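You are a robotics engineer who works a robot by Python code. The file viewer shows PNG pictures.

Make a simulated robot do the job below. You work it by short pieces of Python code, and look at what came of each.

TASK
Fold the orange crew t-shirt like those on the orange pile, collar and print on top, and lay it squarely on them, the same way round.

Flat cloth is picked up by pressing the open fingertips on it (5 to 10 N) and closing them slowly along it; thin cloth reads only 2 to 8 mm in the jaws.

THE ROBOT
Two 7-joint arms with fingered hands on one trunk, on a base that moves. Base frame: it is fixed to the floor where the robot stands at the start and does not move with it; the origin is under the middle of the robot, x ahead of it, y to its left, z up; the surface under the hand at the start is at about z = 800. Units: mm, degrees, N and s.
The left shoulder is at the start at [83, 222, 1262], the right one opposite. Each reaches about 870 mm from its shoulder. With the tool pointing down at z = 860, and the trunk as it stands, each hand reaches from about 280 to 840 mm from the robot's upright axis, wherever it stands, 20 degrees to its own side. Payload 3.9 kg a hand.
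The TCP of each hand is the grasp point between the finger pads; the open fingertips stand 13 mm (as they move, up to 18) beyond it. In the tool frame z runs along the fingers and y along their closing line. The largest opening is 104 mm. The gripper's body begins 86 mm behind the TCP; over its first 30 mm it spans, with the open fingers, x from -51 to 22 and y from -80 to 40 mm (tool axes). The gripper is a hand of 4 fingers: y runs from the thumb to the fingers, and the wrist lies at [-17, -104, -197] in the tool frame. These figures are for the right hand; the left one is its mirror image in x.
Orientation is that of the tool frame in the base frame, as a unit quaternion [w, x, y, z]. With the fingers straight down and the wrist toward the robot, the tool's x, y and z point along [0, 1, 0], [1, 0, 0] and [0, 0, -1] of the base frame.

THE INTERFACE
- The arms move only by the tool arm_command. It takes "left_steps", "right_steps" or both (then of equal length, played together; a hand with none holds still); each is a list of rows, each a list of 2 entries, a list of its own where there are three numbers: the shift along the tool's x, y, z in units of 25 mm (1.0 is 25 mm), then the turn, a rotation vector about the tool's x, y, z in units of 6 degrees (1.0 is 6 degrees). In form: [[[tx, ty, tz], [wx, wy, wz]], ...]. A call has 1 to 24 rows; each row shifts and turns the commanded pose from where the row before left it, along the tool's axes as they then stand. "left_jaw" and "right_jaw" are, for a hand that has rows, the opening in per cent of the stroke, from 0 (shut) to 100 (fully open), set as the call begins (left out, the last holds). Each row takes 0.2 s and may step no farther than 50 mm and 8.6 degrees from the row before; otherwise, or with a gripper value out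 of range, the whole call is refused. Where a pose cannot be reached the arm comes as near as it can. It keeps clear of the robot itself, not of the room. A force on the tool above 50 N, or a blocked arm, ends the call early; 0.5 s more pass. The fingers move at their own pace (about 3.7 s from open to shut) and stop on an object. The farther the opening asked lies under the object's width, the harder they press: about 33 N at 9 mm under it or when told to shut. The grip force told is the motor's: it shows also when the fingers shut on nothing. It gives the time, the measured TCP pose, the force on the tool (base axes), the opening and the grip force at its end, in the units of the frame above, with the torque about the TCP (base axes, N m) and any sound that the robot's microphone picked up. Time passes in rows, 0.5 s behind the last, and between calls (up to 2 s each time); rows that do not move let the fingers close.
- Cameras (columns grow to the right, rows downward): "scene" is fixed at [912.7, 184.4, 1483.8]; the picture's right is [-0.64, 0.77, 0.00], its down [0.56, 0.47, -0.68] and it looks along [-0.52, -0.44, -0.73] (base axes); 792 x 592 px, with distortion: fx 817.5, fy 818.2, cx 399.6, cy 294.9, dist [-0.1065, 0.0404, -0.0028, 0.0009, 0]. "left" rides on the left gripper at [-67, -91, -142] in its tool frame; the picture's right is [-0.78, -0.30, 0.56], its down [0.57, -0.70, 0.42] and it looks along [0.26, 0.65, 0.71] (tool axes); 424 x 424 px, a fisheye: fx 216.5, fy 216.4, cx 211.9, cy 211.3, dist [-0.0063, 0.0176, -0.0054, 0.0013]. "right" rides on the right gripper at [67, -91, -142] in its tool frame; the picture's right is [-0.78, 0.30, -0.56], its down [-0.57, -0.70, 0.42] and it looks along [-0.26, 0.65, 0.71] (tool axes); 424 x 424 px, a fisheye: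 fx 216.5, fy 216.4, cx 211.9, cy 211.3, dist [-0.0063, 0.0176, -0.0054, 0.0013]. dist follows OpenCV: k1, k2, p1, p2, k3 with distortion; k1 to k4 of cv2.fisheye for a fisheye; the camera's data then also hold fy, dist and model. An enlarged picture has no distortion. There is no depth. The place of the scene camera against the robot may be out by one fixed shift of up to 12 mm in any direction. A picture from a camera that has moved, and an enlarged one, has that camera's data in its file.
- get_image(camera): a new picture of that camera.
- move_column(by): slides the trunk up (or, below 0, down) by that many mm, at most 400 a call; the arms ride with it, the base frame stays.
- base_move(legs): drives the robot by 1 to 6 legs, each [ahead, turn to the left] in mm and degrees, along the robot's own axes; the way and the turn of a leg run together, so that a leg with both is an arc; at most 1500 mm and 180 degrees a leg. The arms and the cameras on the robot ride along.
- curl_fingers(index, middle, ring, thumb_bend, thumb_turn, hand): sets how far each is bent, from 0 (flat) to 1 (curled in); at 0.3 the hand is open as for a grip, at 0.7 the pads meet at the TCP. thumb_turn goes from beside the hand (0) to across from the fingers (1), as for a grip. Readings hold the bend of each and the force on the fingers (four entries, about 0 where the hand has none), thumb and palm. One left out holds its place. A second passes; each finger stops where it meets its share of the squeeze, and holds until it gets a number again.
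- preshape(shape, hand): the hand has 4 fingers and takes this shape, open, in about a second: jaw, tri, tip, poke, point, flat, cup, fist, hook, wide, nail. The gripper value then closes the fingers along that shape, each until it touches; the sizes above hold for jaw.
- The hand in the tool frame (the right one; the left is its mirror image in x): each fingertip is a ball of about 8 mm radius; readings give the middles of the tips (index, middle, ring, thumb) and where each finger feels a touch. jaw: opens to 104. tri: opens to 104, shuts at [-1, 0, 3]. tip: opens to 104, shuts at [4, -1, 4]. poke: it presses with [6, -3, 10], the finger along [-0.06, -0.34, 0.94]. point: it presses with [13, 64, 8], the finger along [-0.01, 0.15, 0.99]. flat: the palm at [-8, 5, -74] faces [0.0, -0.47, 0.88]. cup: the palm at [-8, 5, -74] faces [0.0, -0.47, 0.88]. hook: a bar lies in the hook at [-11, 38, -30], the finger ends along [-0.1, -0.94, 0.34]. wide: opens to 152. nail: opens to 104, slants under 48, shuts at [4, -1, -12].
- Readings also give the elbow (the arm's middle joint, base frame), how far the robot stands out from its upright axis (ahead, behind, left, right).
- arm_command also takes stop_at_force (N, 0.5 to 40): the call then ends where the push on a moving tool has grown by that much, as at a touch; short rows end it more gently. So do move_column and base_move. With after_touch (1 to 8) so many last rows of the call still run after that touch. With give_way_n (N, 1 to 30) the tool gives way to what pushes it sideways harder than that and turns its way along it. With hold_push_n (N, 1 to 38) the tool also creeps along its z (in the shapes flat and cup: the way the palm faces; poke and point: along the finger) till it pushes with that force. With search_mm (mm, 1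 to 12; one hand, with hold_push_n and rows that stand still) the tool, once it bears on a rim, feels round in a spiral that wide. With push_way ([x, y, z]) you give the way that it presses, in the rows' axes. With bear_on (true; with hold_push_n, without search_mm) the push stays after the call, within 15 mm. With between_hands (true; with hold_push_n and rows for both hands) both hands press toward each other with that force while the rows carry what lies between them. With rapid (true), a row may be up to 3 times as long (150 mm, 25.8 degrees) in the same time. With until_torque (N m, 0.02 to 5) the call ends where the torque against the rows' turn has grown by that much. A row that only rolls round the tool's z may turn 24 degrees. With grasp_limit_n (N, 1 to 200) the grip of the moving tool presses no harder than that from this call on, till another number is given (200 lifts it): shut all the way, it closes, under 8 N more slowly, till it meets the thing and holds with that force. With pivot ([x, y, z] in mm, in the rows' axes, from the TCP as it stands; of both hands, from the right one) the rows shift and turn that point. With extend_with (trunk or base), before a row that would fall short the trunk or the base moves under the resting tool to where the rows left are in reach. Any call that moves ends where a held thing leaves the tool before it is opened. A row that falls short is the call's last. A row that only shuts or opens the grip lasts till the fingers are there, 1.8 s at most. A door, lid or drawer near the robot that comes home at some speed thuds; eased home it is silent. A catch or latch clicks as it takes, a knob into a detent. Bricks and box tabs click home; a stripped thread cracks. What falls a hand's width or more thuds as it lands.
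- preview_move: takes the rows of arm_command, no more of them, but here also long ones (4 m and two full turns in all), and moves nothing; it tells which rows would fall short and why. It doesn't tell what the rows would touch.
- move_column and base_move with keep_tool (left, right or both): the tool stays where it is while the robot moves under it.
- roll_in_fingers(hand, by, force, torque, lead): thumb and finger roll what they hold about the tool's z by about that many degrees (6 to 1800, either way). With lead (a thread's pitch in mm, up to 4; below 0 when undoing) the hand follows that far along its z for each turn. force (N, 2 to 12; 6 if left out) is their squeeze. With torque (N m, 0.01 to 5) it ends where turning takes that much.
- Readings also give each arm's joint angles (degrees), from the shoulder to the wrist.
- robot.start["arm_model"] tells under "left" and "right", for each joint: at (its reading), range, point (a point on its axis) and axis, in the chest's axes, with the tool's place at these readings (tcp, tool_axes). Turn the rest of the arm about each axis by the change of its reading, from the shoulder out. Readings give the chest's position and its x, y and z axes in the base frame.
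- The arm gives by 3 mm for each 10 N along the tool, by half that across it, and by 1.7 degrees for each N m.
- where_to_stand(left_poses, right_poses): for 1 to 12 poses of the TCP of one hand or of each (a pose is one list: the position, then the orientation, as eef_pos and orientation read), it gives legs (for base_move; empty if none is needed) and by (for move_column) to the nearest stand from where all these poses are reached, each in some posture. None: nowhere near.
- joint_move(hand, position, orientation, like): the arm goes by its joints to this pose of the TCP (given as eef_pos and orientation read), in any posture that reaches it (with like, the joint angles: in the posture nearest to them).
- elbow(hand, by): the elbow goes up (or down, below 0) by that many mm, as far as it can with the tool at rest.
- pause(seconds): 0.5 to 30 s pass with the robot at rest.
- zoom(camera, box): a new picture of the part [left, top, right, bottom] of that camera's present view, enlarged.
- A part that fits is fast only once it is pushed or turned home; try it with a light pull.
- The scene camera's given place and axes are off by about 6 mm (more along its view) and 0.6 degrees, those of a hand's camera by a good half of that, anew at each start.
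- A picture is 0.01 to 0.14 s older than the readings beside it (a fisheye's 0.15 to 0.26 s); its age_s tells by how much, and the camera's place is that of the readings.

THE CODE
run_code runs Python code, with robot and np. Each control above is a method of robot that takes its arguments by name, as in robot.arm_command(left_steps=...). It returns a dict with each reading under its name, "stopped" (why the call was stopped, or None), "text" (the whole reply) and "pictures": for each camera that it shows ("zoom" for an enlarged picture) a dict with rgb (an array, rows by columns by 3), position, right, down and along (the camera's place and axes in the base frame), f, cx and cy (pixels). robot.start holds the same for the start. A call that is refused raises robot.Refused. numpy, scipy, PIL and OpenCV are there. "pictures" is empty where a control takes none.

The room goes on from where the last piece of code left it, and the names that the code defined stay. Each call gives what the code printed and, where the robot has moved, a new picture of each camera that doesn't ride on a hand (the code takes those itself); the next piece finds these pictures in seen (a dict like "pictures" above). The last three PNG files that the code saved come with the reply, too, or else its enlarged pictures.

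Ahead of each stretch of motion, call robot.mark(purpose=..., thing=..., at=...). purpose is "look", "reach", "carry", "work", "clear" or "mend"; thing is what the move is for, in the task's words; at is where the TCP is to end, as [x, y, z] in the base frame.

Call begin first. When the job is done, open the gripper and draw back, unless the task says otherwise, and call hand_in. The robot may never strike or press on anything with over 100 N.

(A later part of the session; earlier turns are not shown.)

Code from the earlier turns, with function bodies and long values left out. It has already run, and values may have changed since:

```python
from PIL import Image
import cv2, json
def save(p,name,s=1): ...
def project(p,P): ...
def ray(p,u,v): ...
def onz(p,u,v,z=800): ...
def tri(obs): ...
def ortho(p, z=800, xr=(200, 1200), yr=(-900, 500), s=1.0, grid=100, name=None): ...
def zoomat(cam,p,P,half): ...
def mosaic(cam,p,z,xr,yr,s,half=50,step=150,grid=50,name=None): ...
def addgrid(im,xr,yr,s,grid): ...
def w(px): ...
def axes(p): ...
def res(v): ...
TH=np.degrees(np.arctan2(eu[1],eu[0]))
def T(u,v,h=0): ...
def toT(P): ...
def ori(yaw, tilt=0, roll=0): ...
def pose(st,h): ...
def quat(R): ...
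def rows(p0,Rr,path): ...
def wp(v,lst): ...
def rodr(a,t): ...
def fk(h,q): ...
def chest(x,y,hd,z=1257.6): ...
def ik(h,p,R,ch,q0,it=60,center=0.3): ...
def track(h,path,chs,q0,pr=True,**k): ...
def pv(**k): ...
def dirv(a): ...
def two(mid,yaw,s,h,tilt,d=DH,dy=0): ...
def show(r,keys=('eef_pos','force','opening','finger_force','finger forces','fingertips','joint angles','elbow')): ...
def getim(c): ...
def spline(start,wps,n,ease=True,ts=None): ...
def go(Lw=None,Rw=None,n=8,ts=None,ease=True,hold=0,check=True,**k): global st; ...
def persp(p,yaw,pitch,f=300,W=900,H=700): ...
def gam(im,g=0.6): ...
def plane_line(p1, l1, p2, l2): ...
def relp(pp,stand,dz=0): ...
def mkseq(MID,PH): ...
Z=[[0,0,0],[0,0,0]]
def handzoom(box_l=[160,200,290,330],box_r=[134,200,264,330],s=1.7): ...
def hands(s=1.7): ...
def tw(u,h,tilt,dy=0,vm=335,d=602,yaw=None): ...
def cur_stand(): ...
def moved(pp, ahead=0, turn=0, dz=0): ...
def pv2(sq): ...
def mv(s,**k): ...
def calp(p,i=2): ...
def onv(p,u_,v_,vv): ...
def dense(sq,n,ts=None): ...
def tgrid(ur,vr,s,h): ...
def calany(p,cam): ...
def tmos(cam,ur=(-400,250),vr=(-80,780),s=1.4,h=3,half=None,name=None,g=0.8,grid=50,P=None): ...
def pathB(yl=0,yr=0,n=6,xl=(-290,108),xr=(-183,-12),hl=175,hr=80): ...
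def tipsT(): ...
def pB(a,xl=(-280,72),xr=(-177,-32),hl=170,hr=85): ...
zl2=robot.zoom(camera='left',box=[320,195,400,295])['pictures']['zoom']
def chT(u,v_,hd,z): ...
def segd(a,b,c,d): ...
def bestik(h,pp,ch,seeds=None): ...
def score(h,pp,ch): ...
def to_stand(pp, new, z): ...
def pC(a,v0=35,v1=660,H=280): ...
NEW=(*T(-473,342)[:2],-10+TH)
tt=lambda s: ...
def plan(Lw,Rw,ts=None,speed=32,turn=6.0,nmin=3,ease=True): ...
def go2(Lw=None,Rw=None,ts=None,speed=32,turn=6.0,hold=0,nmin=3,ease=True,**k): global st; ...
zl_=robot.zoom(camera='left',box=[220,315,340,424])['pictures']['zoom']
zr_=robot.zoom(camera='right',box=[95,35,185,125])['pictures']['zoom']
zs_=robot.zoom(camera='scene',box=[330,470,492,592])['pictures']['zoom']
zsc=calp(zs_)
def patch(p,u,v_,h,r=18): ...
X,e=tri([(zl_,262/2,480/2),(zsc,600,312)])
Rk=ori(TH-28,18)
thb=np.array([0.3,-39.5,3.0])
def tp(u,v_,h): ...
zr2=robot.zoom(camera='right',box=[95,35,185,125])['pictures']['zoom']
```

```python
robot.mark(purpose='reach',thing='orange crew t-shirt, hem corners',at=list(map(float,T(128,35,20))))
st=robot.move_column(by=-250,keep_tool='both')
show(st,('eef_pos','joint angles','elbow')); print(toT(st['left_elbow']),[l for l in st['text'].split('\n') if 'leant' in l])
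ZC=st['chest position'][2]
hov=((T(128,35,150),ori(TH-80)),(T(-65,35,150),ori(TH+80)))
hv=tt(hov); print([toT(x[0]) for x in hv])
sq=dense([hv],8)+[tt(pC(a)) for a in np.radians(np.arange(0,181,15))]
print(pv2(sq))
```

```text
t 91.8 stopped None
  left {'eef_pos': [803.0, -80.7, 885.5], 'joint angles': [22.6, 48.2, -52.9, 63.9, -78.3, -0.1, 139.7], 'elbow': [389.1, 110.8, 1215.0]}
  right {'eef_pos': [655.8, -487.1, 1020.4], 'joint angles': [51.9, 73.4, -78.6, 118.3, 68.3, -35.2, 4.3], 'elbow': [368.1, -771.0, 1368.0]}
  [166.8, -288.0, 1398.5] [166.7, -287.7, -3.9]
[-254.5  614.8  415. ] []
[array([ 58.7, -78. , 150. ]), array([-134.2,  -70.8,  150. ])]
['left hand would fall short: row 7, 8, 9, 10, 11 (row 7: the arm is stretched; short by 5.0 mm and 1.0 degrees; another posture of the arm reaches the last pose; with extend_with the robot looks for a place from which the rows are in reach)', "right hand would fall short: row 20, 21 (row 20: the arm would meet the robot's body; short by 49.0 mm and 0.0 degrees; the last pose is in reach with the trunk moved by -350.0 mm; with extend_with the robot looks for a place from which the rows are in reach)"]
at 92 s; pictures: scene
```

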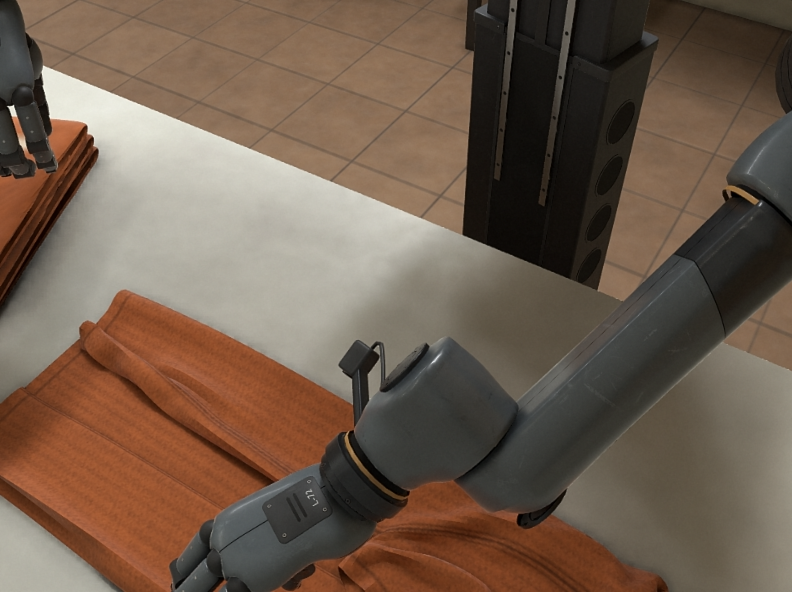

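```python
print('\n'.join(st['text'].split('\n')[-12:]))
hov=((T(128,35,140),ori(TH-80)),(T(-65,35,140),ori(TH+80)))
ZC=1150; hv=tt(hov); print([toT(x[0]) for x in hv])
print(pv2(dense([hv],8)+[tt(pC(a)) for a in np.radians(np.arange(0,181,15))]))
```

```text
right_shape: jaw
right_bend: [0.57, 0.57, 0.57, 0.55, 1.0]
right_finger forces: [0.0, 0.0, 0.0, 0.0, 0.0, 0.0]
right_fingertips: [[8.8, 25.2, 3.8], [-11.1, 25.5, 3.7], [-31.2, 25.3, -0.2], [-0.5, -26.1, 2.2]]
right_joint angles: [51.9, 73.4, -78.6, 118.3, 68.3, -35.2, 4.3]
right_elbow: [368.1, -771.0, 1368.0]
trunk travel left (down, up): [-851.0, 89.0]
robot x, y, heading: [166.7, -287.7, -3.9]
stands out: [680.0, 240.0, 490.0, 540.0]
chest position: [166.8, -288.0, 1398.5]
chest axes: [[0.9975, -0.0709, -0.0005], [0.0709, 0.9975, -0.0002], [0.0005, 0.0002, 1.0]]
stops so far: 1
[array([ 58.7, -78. , 388.5]), array([-134.2,  -70.8,  388.5])]
['every row is in reach']
at 92 s; pictures: scene
```

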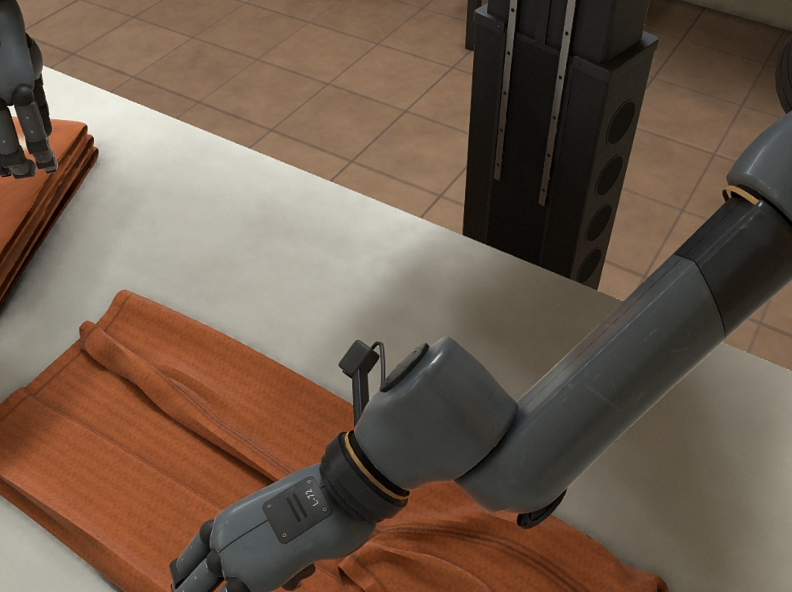

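```python
go2([hv[0]],[hv[1]],speed=40,turn=7,left_jaw=40,right_jaw=40)
show(st,('eef_pos','joint angles','elbow','opening')); print(toT(st['left_elbow']))
print(pv2([tt(pC(a)) for a in np.radians(np.arange(0,181,10))]))
c,hd=cur_stand(); d=np.array(NEW[:2])-c[:2]; b=np.degrees(np.arctan2(d[1],d[0])); print(hd,b,np.linalg.norm(d),NEW)
```

```text
rows 16 stopped None []
t 95.5 stopped None
  left {'eef_pos': [796.1, -532.2, 1189.5], 'joint angles': [103.5, 6.9, -124.5, 35.4, -8.0, 43.1, 128.3], 'elbow': [541.0, -186.1, 1445.9], 'opening': 42.3}
  right {'eef_pos': [604.5, -551.1, 1187.8], 'joint angles': [58.6, 95.7, -58.9, 122.1, 129.5, -59.2, -59.7], 'elbow': [296.9, -793.9, 1459.8], 'opening': 40.9}
  [166.4, -288.1, 1397.6] [166.7, -287.7, -3.9]
[-145.7  299.5  645.9]
['every row is in reach']
-4.0713295739233395 65.55879492570205 107.79565414776908 (np.float64(211.00144944892764), np.float64(-189.96430944758072), np.float64(-1.936044160506805))
at 95 s; pictures: scene
```

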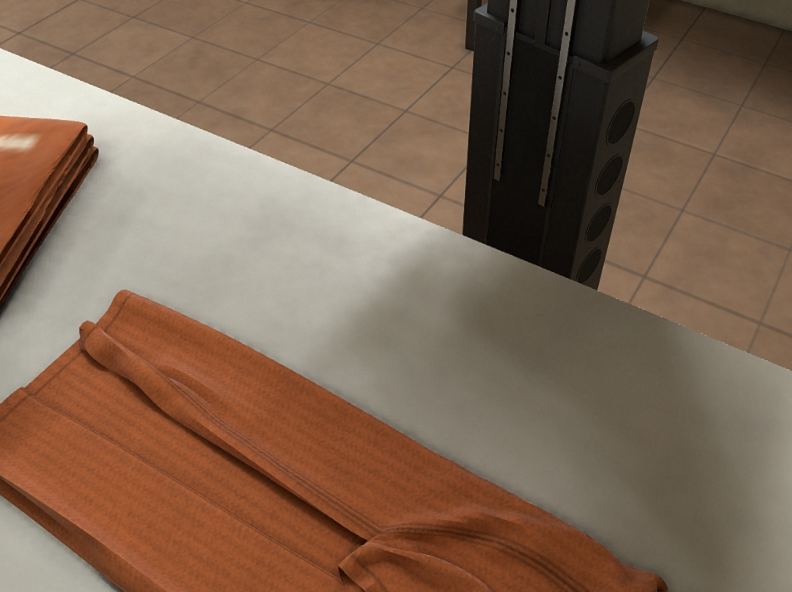

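```python
NEW=(*T(-465,332)[:2],-8+TH)
print(pv2([tt(pC(a)) for a in np.radians(np.arange(0,181,10))]))
st=robot.move_column(by=-248)
show(st,('eef_pos',))
c,hd=cur_stand(); d=np.array(NEW[:2])-c[:2]; b=np.degrees(np.arctan2(d[1],d[0]))
legs=[[0,float(b-hd)],[float(np.linalg.norm(d)),0],[0,float(NEW[2]-b)]]; print(legs)
st=robot.base_move(legs=legs)
show(st,('eef_pos','joint angles','elbow')); print('\n'.join(st['text'].split('\n')[-7:])); print(toT(st['chest position']),cur_stand()[1]-TH,toT(st['left_eef_pos']),toT(st['right_eef_pos']))
pl15,pr15=hands()
```

```text
['every row is in reach']
t 99.0 stopped None
  left {'eef_pos': [795.4, -531.4, 941.6]}
  right {'eef_pos': [603.5, -551.3, 940.5]}
  [166.1, -288.4, 1151.0] [166.7, -287.7, -3.9]
[[0, 62.89973846113022], [104.77932014549275, 0], [0, -58.770168072242924]]
t 105.7 stopped None
  left {'eef_pos': [869.9, -378.3, 940.4], 'joint angles': [103.6, 7.2, -124.6, 36.2, -8.0, 42.6, 128.2], 'elbow': [582.9, -57.9, 1200.0]}
  right {'eef_pos': [681.5, -417.2, 940.4], 'joint angles': [60.2, 95.8, -60.9, 122.0, 129.8, -58.9, -60.0], 'elbow': [399.1, -687.0, 1216.1]}
  [220.1, -197.1, 1151.0] [218.6, -197.1, 1.4]
right_elbow: [399.1, -687.0, 1216.1]
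trunk travel left (down, up): [-604.0, 336.0]
robot x, y, heading: [218.6, -197.1, 1.4]
stands out: [710.0, 240.0, 300.0, 570.0]
chest position: [220.1, -197.1, 1151.0]
chest axes: [[0.9997, 0.0252, -0.0003], [-0.0252, 0.9997, -0.0003], [0.0003, 0.0003, 1.0]]
stops so far: 1
[-465.   333.7  351. ] -6.619974703284276 [153.   63.1 140.4] [-39.   51.  140.4]
at 106 s; pictures: scene, h.png
```

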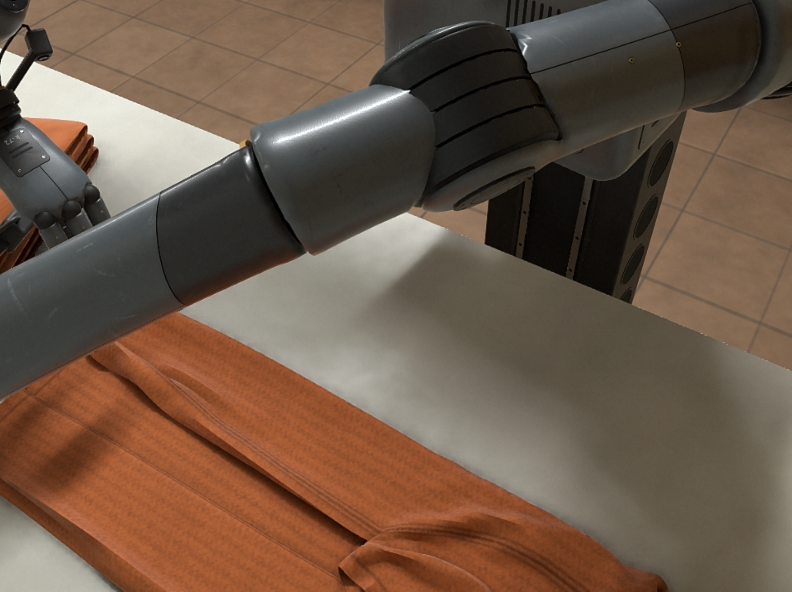

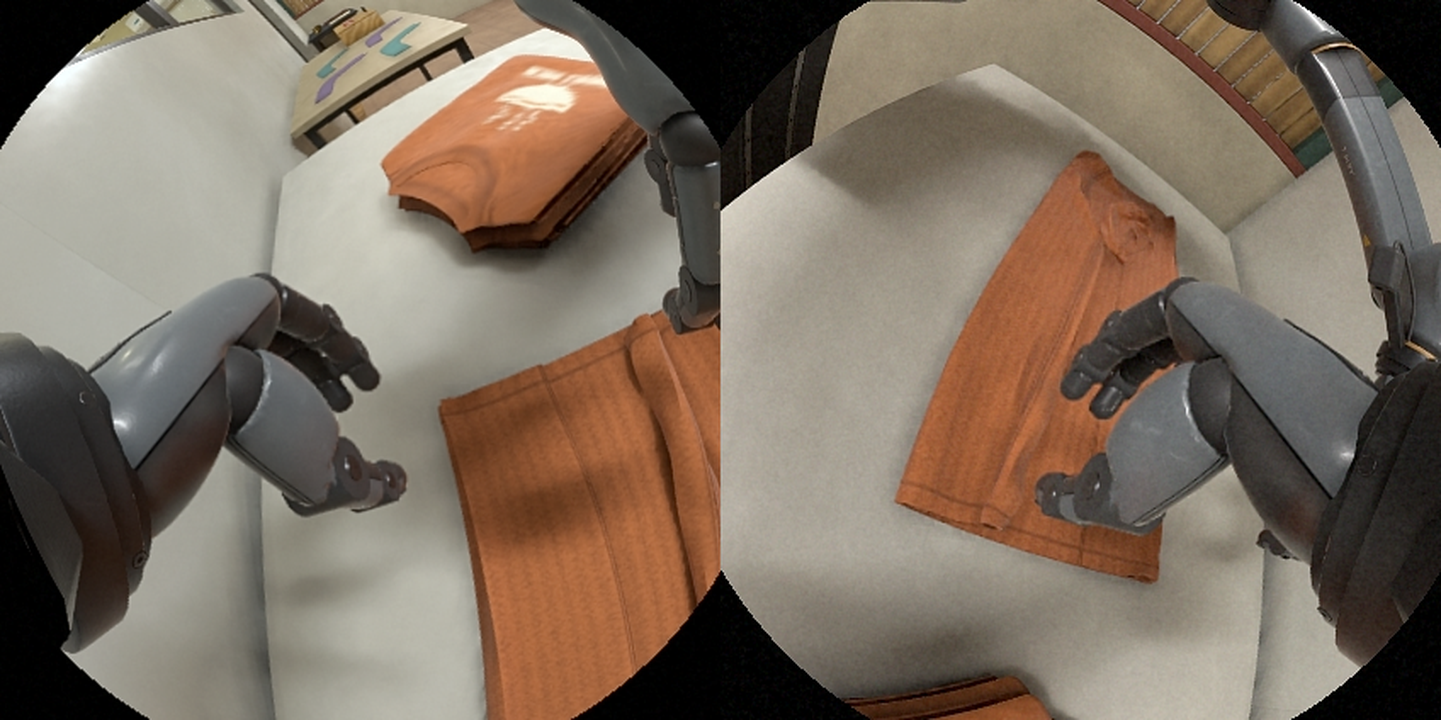

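```python
tmos('left',ur=(-180,240),vr=(-60,330),s=2.2,h=6,half=55,name='a.png')
tmos('right',ur=(-180,240),vr=(-60,760),s=1.5,h=6,half=45,name='b.png')
print(pv2([pC(a) for a in np.radians(np.arange(0,181,10))]))
```

```text
['every row is in reach']
at 106 s; pictures: scene, a.png, b.png
```

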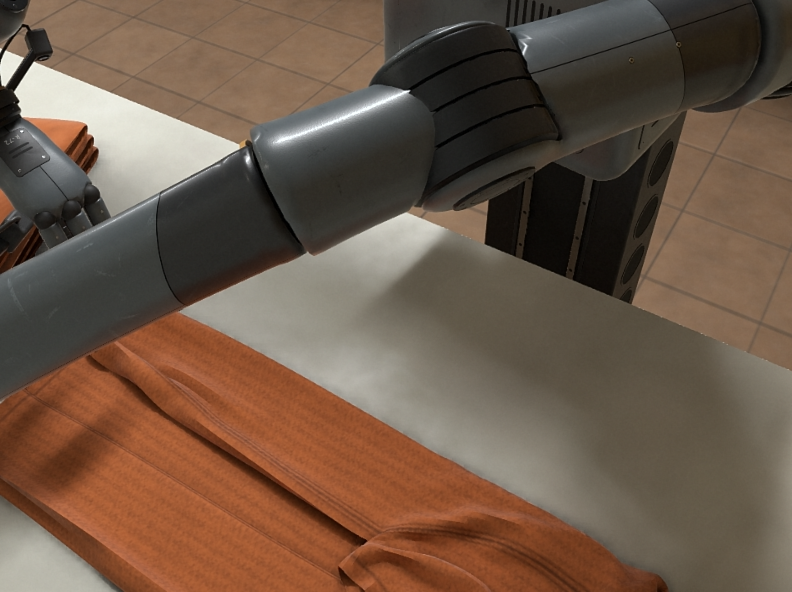

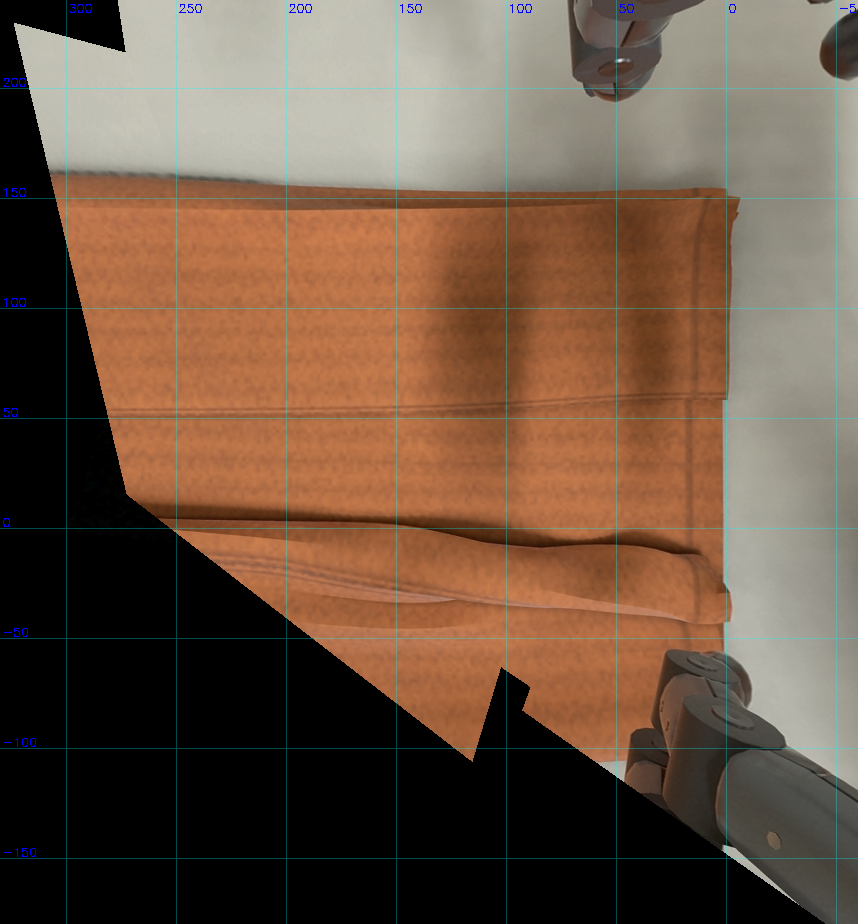

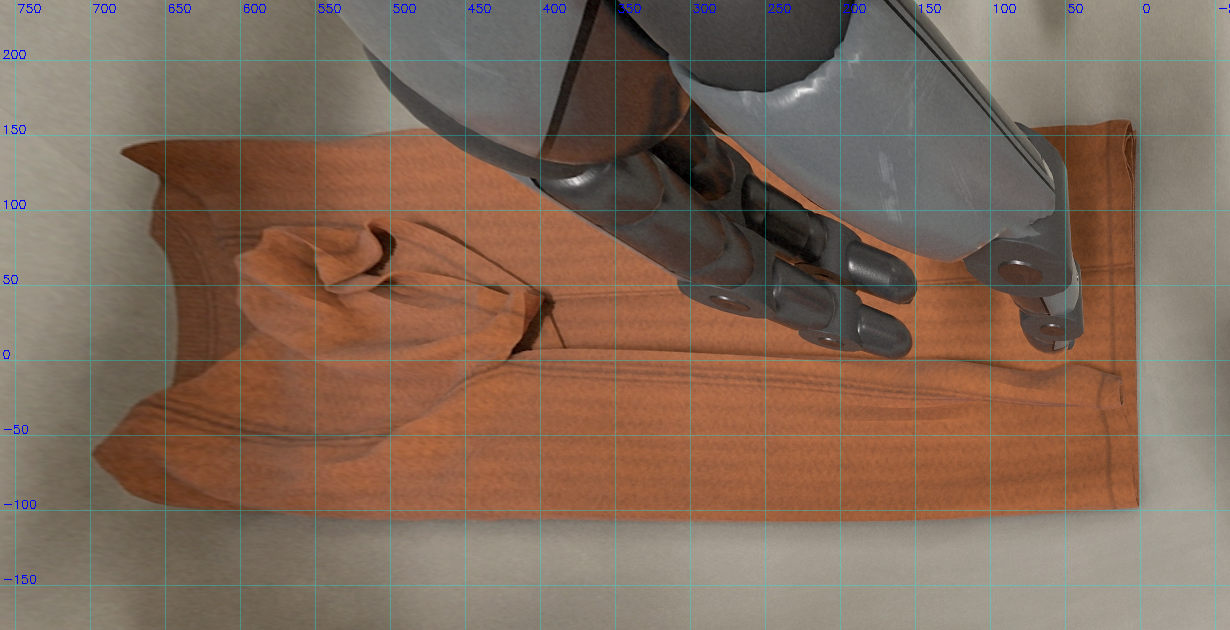

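```python
UL,UR=124,-70
robot.mark(purpose='reach',thing='orange crew t-shirt, hem corners',at=list(map(float,T(UL,29,20))))
go2([(T(UL+3,32,70),ori(TH-82)),(T(UL,29,30),ori(TH-84))],[(T(UR+3,31,70),ori(TH+82)),(T(UR,29,30),ori(TH+84))],speed=25,left_jaw=33,right_jaw=33)
tipsT(); show(st,('opening','force'))
pl16,pr16=hands(); handzoom()
```

```text
['left hand would fall short: row 6 (row 6: joint 3 at its end (1 is at the shoulder); short by 14.0 mm and 1.0 degrees; another posture of the arm reaches the last pose; with extend_with the robot looks for a place from which the rows are in reach)']
Traceback (most recent call last):
  File "code63", line 4, in <module>
    go2([(T(UL+3,32,70),ori(TH-82)),(T(UL,29,30),ori(TH-84))],[(T(UR+3,31,70),ori(TH+82)),(T(UR,29,30),ori(TH+84))],speed=25,left_jaw=33,right_jaw=33)
    ~~~^^^^^^^^^^^^^^^^^^^^^^^^^^^^^^^^^^^^^^^^^^^^^^^^^^^^^^^^^^^^^^^^^^^^^^^^^^^^^^^^^^^^^^^^^^^^^^^^^^^^^^^^^^^^^^^^^^^^^^^^^^^^^^^^^^^^^^^^^^^^^^^
  File "code53", line 24, in go2
    if t!=['every row is in reach']: print(t); raise RuntimeError('short')
                                               ^^^^^^^^^^^^^^^^^^^^^^^^^^^
RuntimeError: short
at 106 s; pictures: scene
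```

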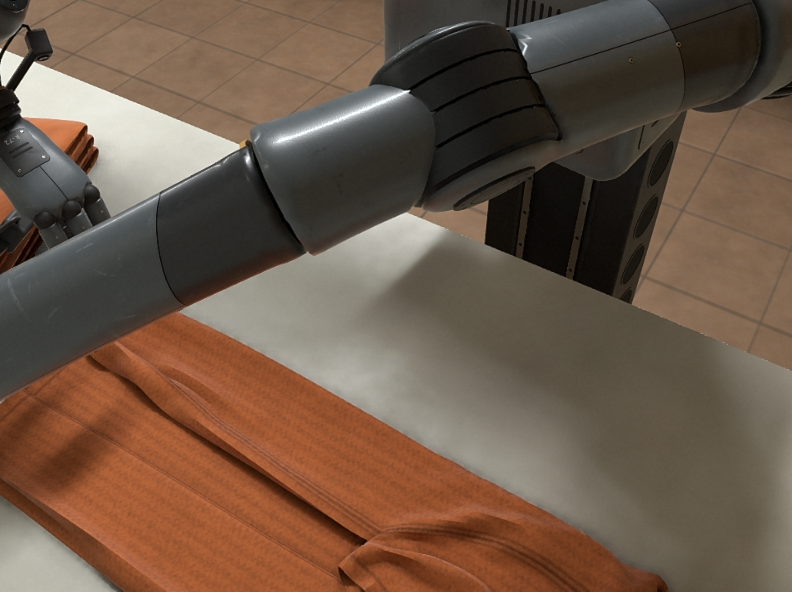

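```python
def pathC(yl0=-73,yr0=84,yl1=-62,yr1=80):
    pts=[(29,17),(60,92),(150,188),(250,265),(330,298),(425,255),(520,185),(590,108),(626,42)]
    out=[]
    for i,(v_,h) in enumerate(pts):
        c=i/(len(pts)-1)
        out.append(((T(UL,v_,h),ori(TH+yl0+(yl1-yl0)*c,12*c)),(T(UR,v_,h),ori(TH+yr0+(yr1-yr0)*c,-5*c))))
    return out
for yl in (-76,-70,-64):
    pre=[((T(UL+3,32,70),ori(TH+yl)),(T(UR+3,31,70),ori(TH+82))),((T(UL,29,30),ori(TH+yl)),(T(UR,29,30),ori(TH+84)))]
    print(yl,pv2(dense(pre,6)+[pathC(yl)[0]]),[t[:150] for t in pv2(dense(pre+pathC(yl),24))])
```

```text
-76 ['every row is in reach'] ['every row is in reach']
-70 ['every row is in reach'] ['every row is in reach']
-64 ['every row is in reach'] ['every row is in reach']
at 106 s; pictures: scene
```

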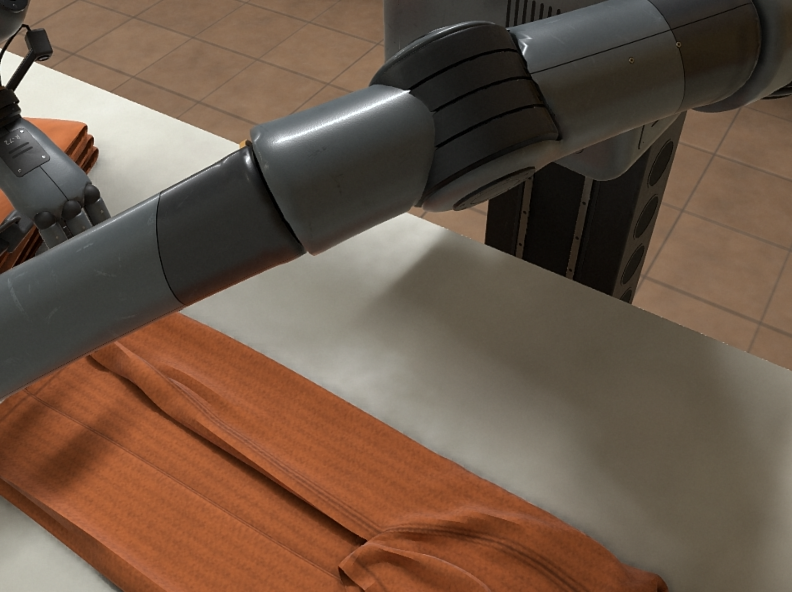

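```python
YL=-72
go2([(T(UL+3,32,70),ori(TH+YL)),(T(UL,29,32),ori(TH+YL))],[(T(UR+3,31,70),ori(TH+82)),(T(UR,29,32),ori(TH+84))],speed=25,left_jaw=33,right_jaw=33)
tipsT(); show(st,('opening','force','joint angles'))
pl16,pr16=hands(); handzoom()
```

```text
rows 6 stopped None []
left [array([122.9,   2.4,  27.9]), array([142. ,   7.7,  28.3]), array([162.7,  14.7,  32.5]), array([115.6,  53.3,  28.9])]
right [array([-76.2,  53.7,  28.4]), array([-57.2,  52.1,  27.7]), array([-36.8,  50.4,  32.2]), array([-73. ,   2.1,  28.9])]
t 107.4 stopped None
  left {'opening': 33.0, 'force': [0.1, 0.2, 0.2], 'joint angles': [91.2, -3.7, -123.4, 26.2, -16.5, 34.8, 133.9]}
  right {'opening': 33.3, 'force': [-0.2, 0.0, 0.4], 'joint angles': [49.0, 93.8, -66.8, 121.4, 123.6, -49.5, -69.7]}
  [219.8, -197.5, 1151.3] [218.6, -197.1, 1.5]
at 107 s; pictures: scene, h.png, hz.png
```

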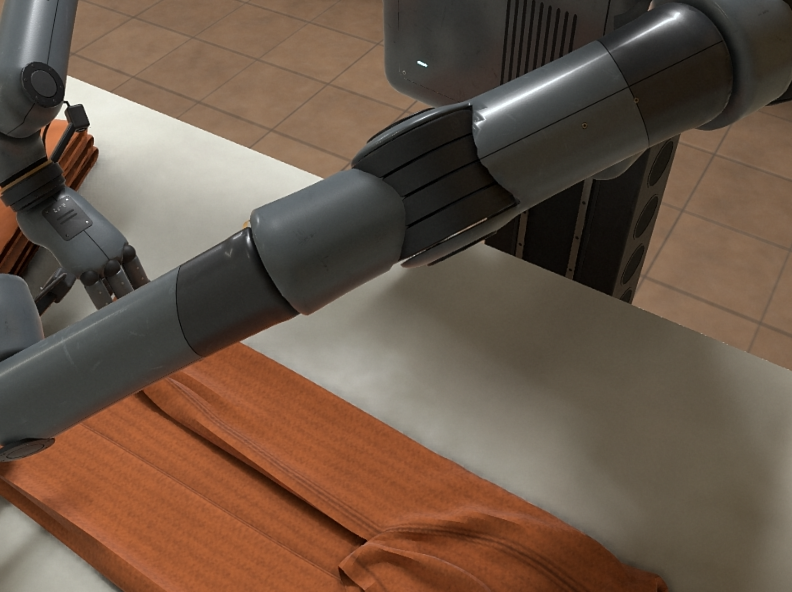

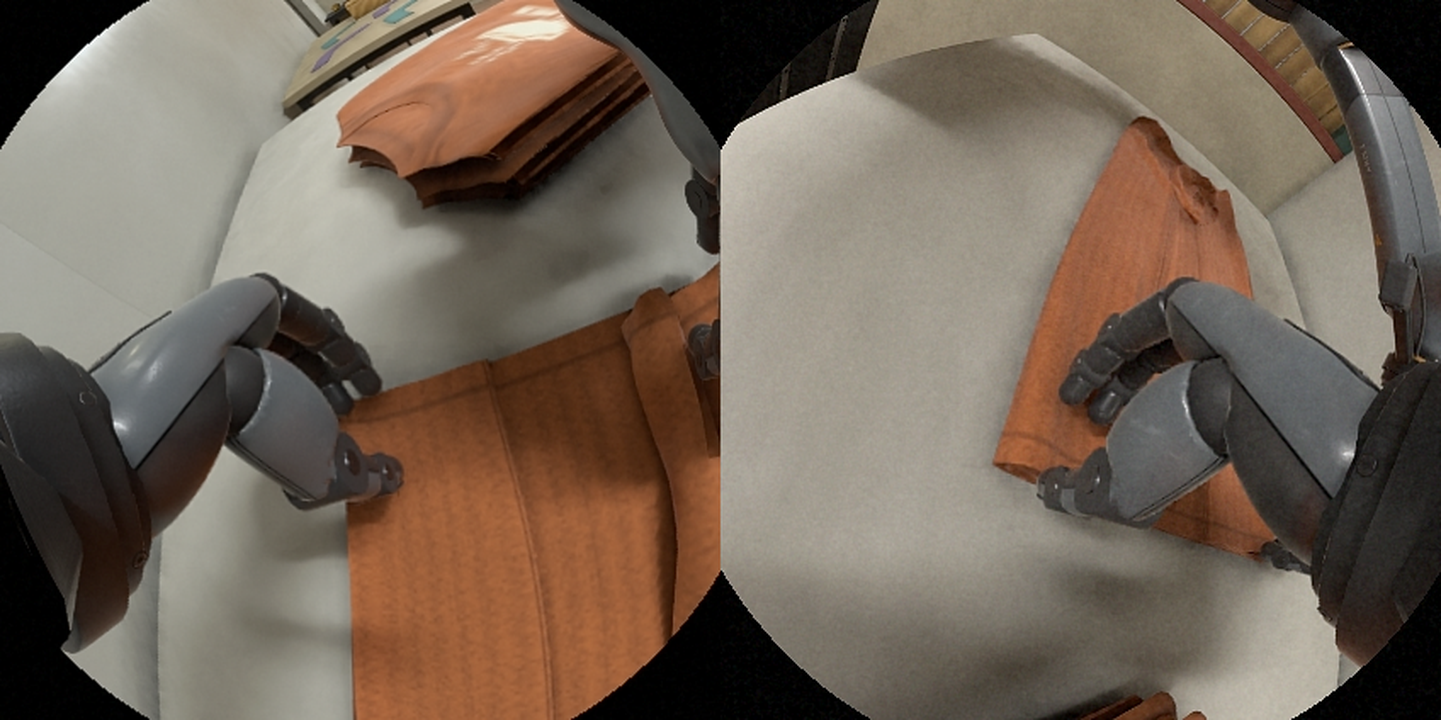

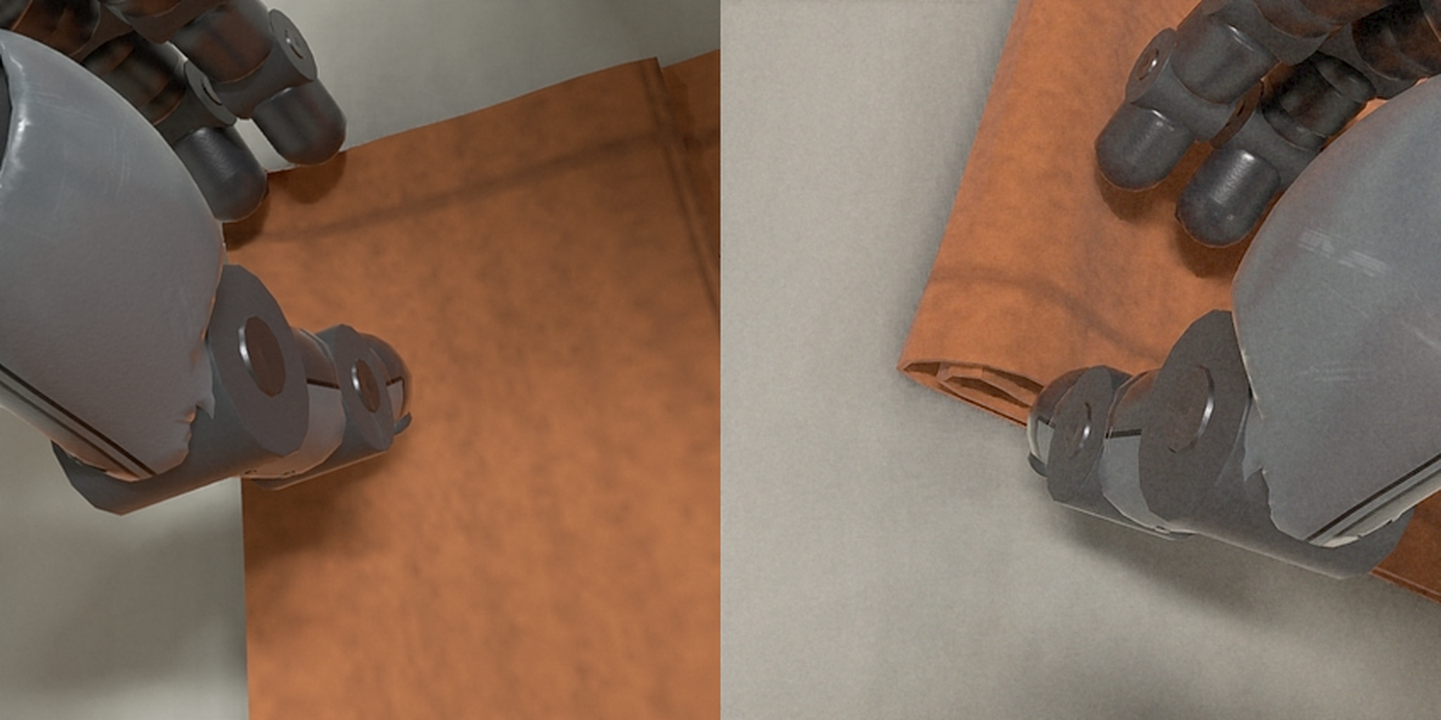

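```python
go([(T(UL-1,33,23),ori(TH+YL))],[(T(UR-2,34,24),ori(TH+84))],n=2,ease=False)
st=robot.arm_command(left_steps=[Z]*5,right_steps=[Z]*5,hold_push_n=8)
show(st,('eef_pos','force')); tipsT()
robot.mark(purpose='work',thing='orange crew t-shirt, pinch the hem corners',at=st['left_eef_pos'])
st=robot.arm_command(left_steps=[Z]*8,right_steps=[Z]*8,hold_push_n=8,left_jaw=0,right_jaw=0)
show(st,('eef_pos','force','opening','finger_force')); tipsT()
pl16,pr16=hands(); handzoom()
```

```text
t 109.5 stopped None
  left {'eef_pos': [844.9, -412.6, 817.3], 'force': [0.4, -0.6, 8.8]}
  right {'eef_pos': [651.4, -437.8, 815.4], 'force': [0.3, 0.0, 4.7]}
  [218.8, -196.9, 1151.3] [218.6, -197.1, 1.5]
left [array([122.6,   6.1,  13.1]), array([141.7,  11.5,  13.5]), array([162.3,  18.5,  17.7]), array([115.2,  57. ,  14.2])]
right [array([-78.5,  59.9,  11.5]), array([-58.6,  58.4,  11.7]), array([-38.3,  56.6,  16.4]), array([-74.3,   8.3,  12. ])]
t 113.3 stopped None
  left {'eef_pos': [845.1, -412.3, 817.9], 'force': [-0.3, -0.2, 7.5], 'opening': 0.0, 'finger_force': 33.2}
  right {'eef_pos': [651.1, -436.7, 816.1], 'force': [-0.6, 0.2, 8.8], 'opening': 0.0, 'finger_force': 32.8}
  [218.4, -196.6, 1151.2] [218.6, -197.1, 1.5]
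left [array([118.2,  26.6,  12.8]), array([135.3,  32.2,  13.9]), array([151.9,  42. ,  16.5]), array([121.2,  43.6,  15.8])]
right [array([-78.7,  45.3,  11.6]), array([-61.1,  43.2,  11.6]), array([-41.7,  35.9,  14.9]), array([-71.9,  27.1,  12.3])]
at 113 s; pictures: scene, h.png, hz.png
```

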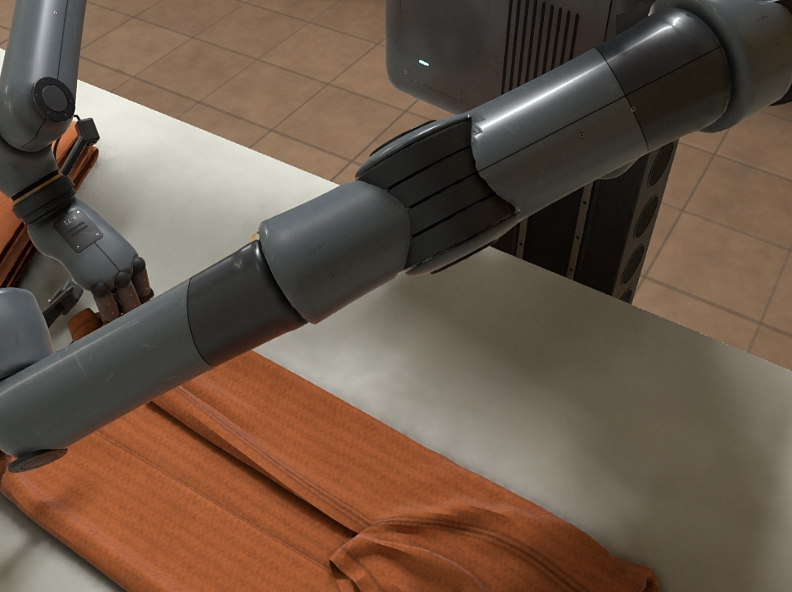

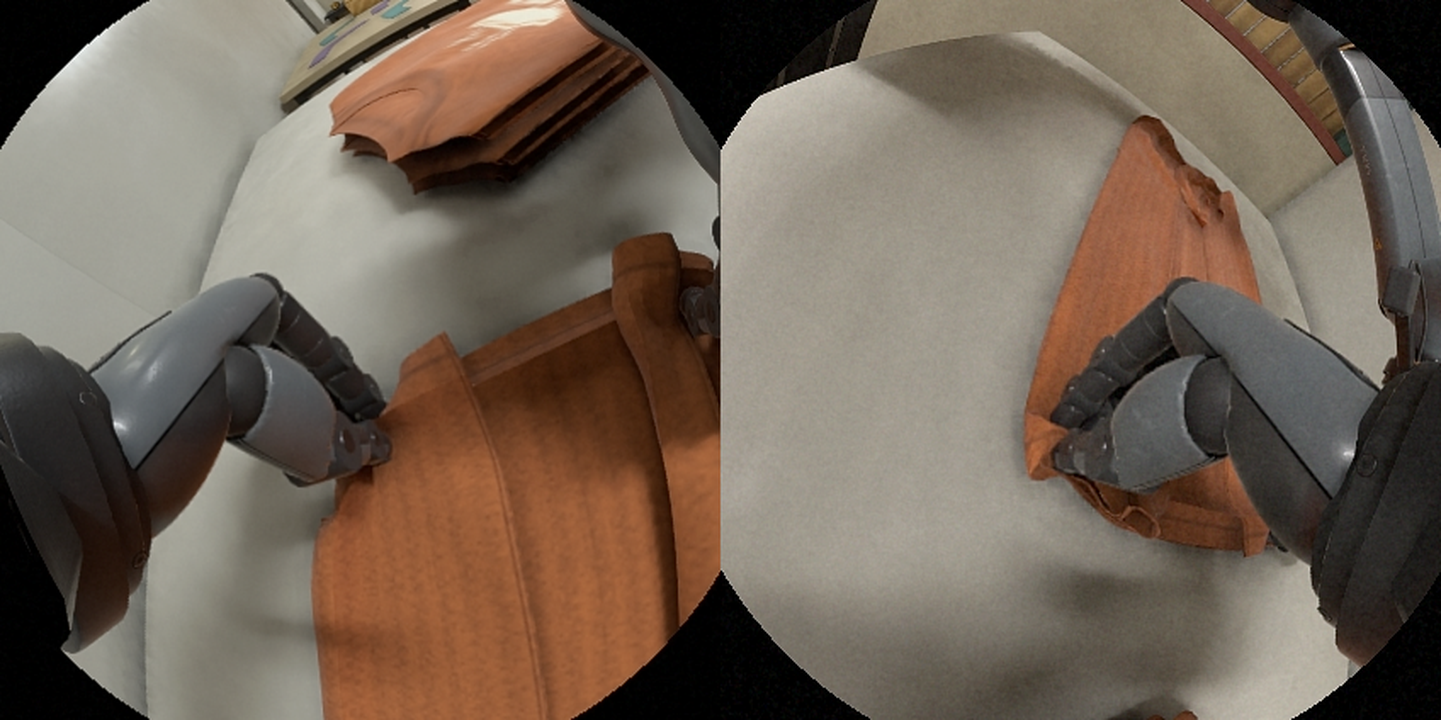

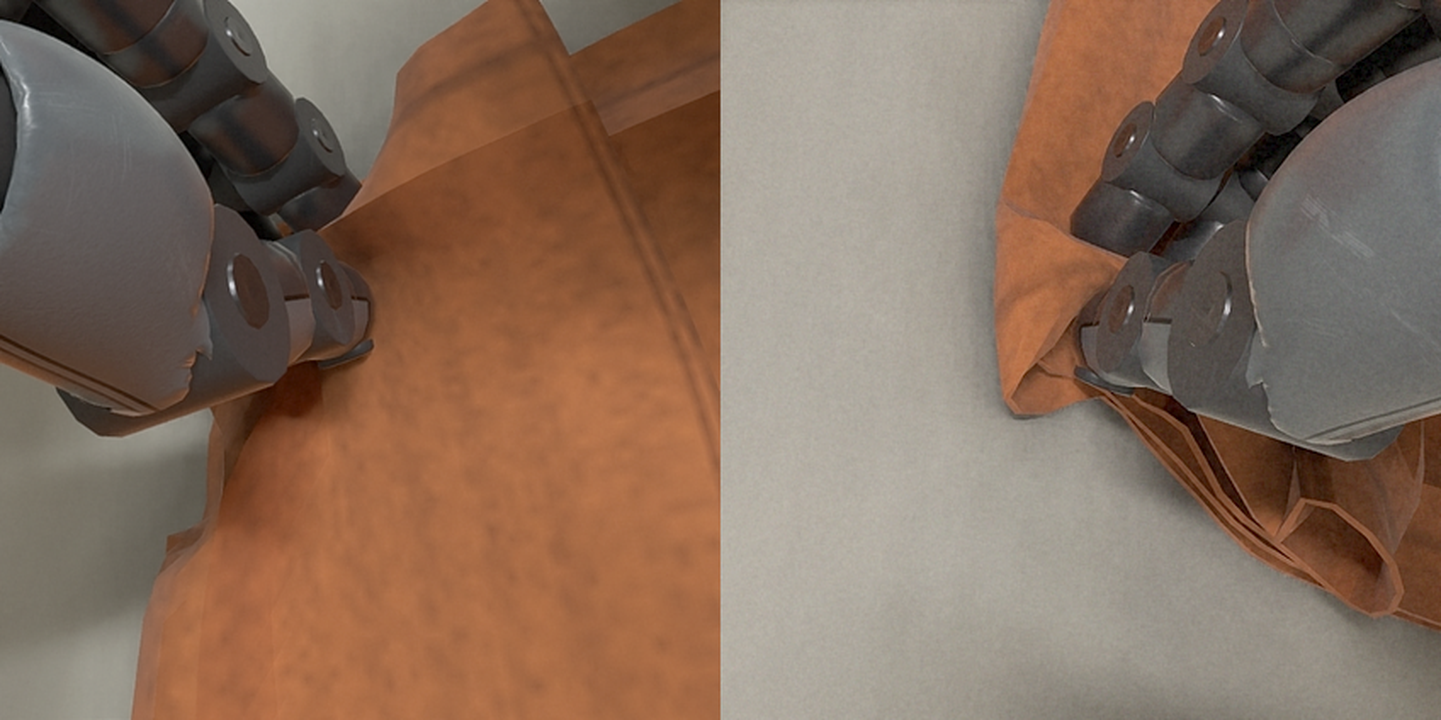

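```python
UL,UR=124,-73
PCs=pathC(YL)
robot.mark(purpose='work',thing='orange crew t-shirt, fold the hem up to the collar',at=list(map(float,PCs[-1][0][0])))
sq=PCs[1:5]
go2([s[0] for s in sq],[s[1] for s in sq],speed=26,hold=2)
show(st,('eef_pos','force','joint angles'))
pl17,pr17=hands()
```

```text
rows 22 stopped None []
t 117.8 stopped None
  left {'eef_pos': [805.3, -118.0, 1093.4], 'force': [0.2, -0.1, -0.4], 'joint angles': [119.4, 68.5, -118.9, 92.3, -27.9, 39.5, 135.1]}
  right {'eef_pos': [610.9, -146.5, 1093.5], 'force': [-0.1, 0.4, 0.0], 'joint angles': [89.7, 62.2, -57.5, 129.4, 111.7, -62.7, 0.6]}
  [220.1, -197.2, 1150.8] [218.6, -197.1, 1.5]
at 118 s; pictures: scene, h.png
```

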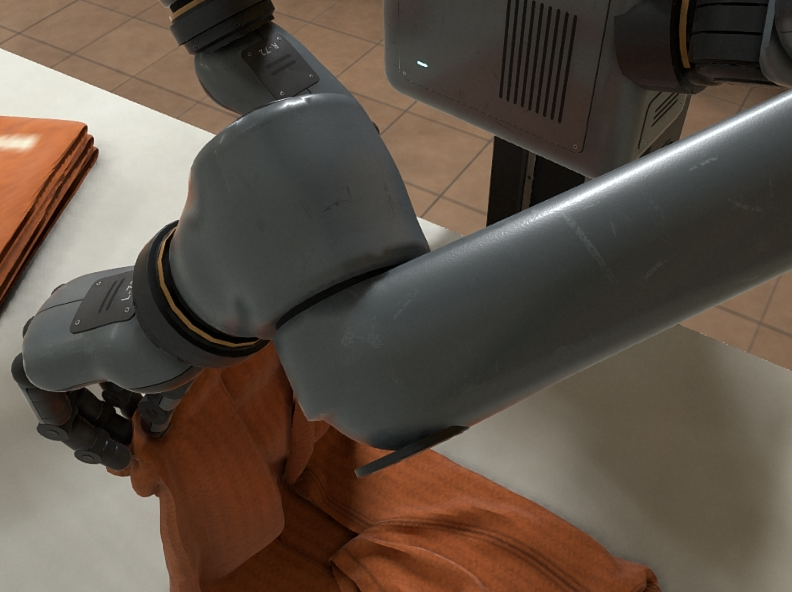

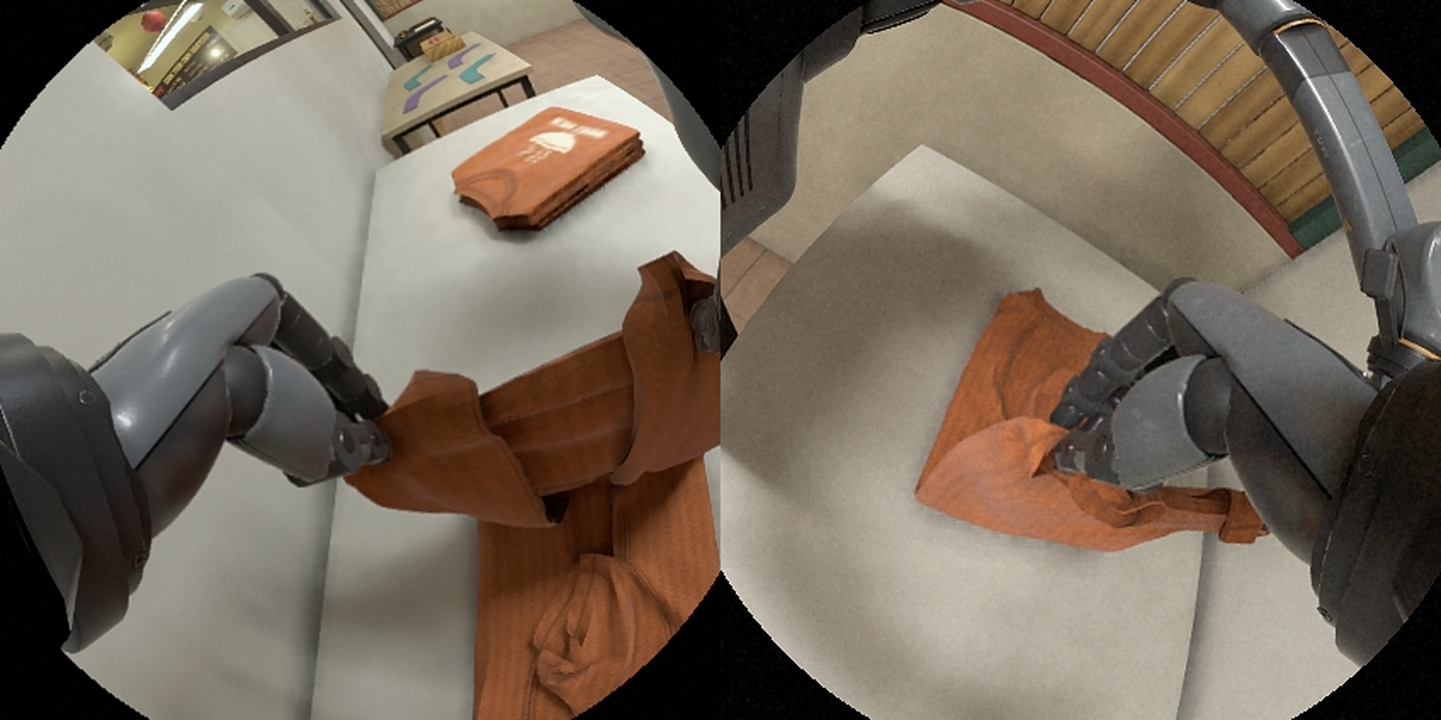

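```python
sq=PCs[5:8]
go2([s[0] for s in sq],[s[1] for s in sq],speed=26,hold=1)
show(st,('eef_pos','force','joint angles')); print(toT(st['left_elbow']))
pl17,pr17=hands(); tmos('scene',name='a.png',h=10)
```

```text
rows 16 stopped None []
t 121.9 stopped None
  left {'eef_pos': [767.4, 139.2, 907.2], 'force': [0.0, -0.2, -0.2], 'joint angles': [84.2, 93.6, -116.2, 93.7, -9.7, 38.4, 83.7]}
  right {'eef_pos': [571.6, 111.0, 907.1], 'force': [-0.3, 0.0, 0.1], 'joint angles': [94.2, 7.9, -84.8, 94.8, 77.3, -47.3, 24.2]}
  [220.3, -196.9, 1151.5] [218.6, -197.1, 1.5]
[-228.  796.  429.]
at 122 s; pictures: scene, h.png, a.png
```

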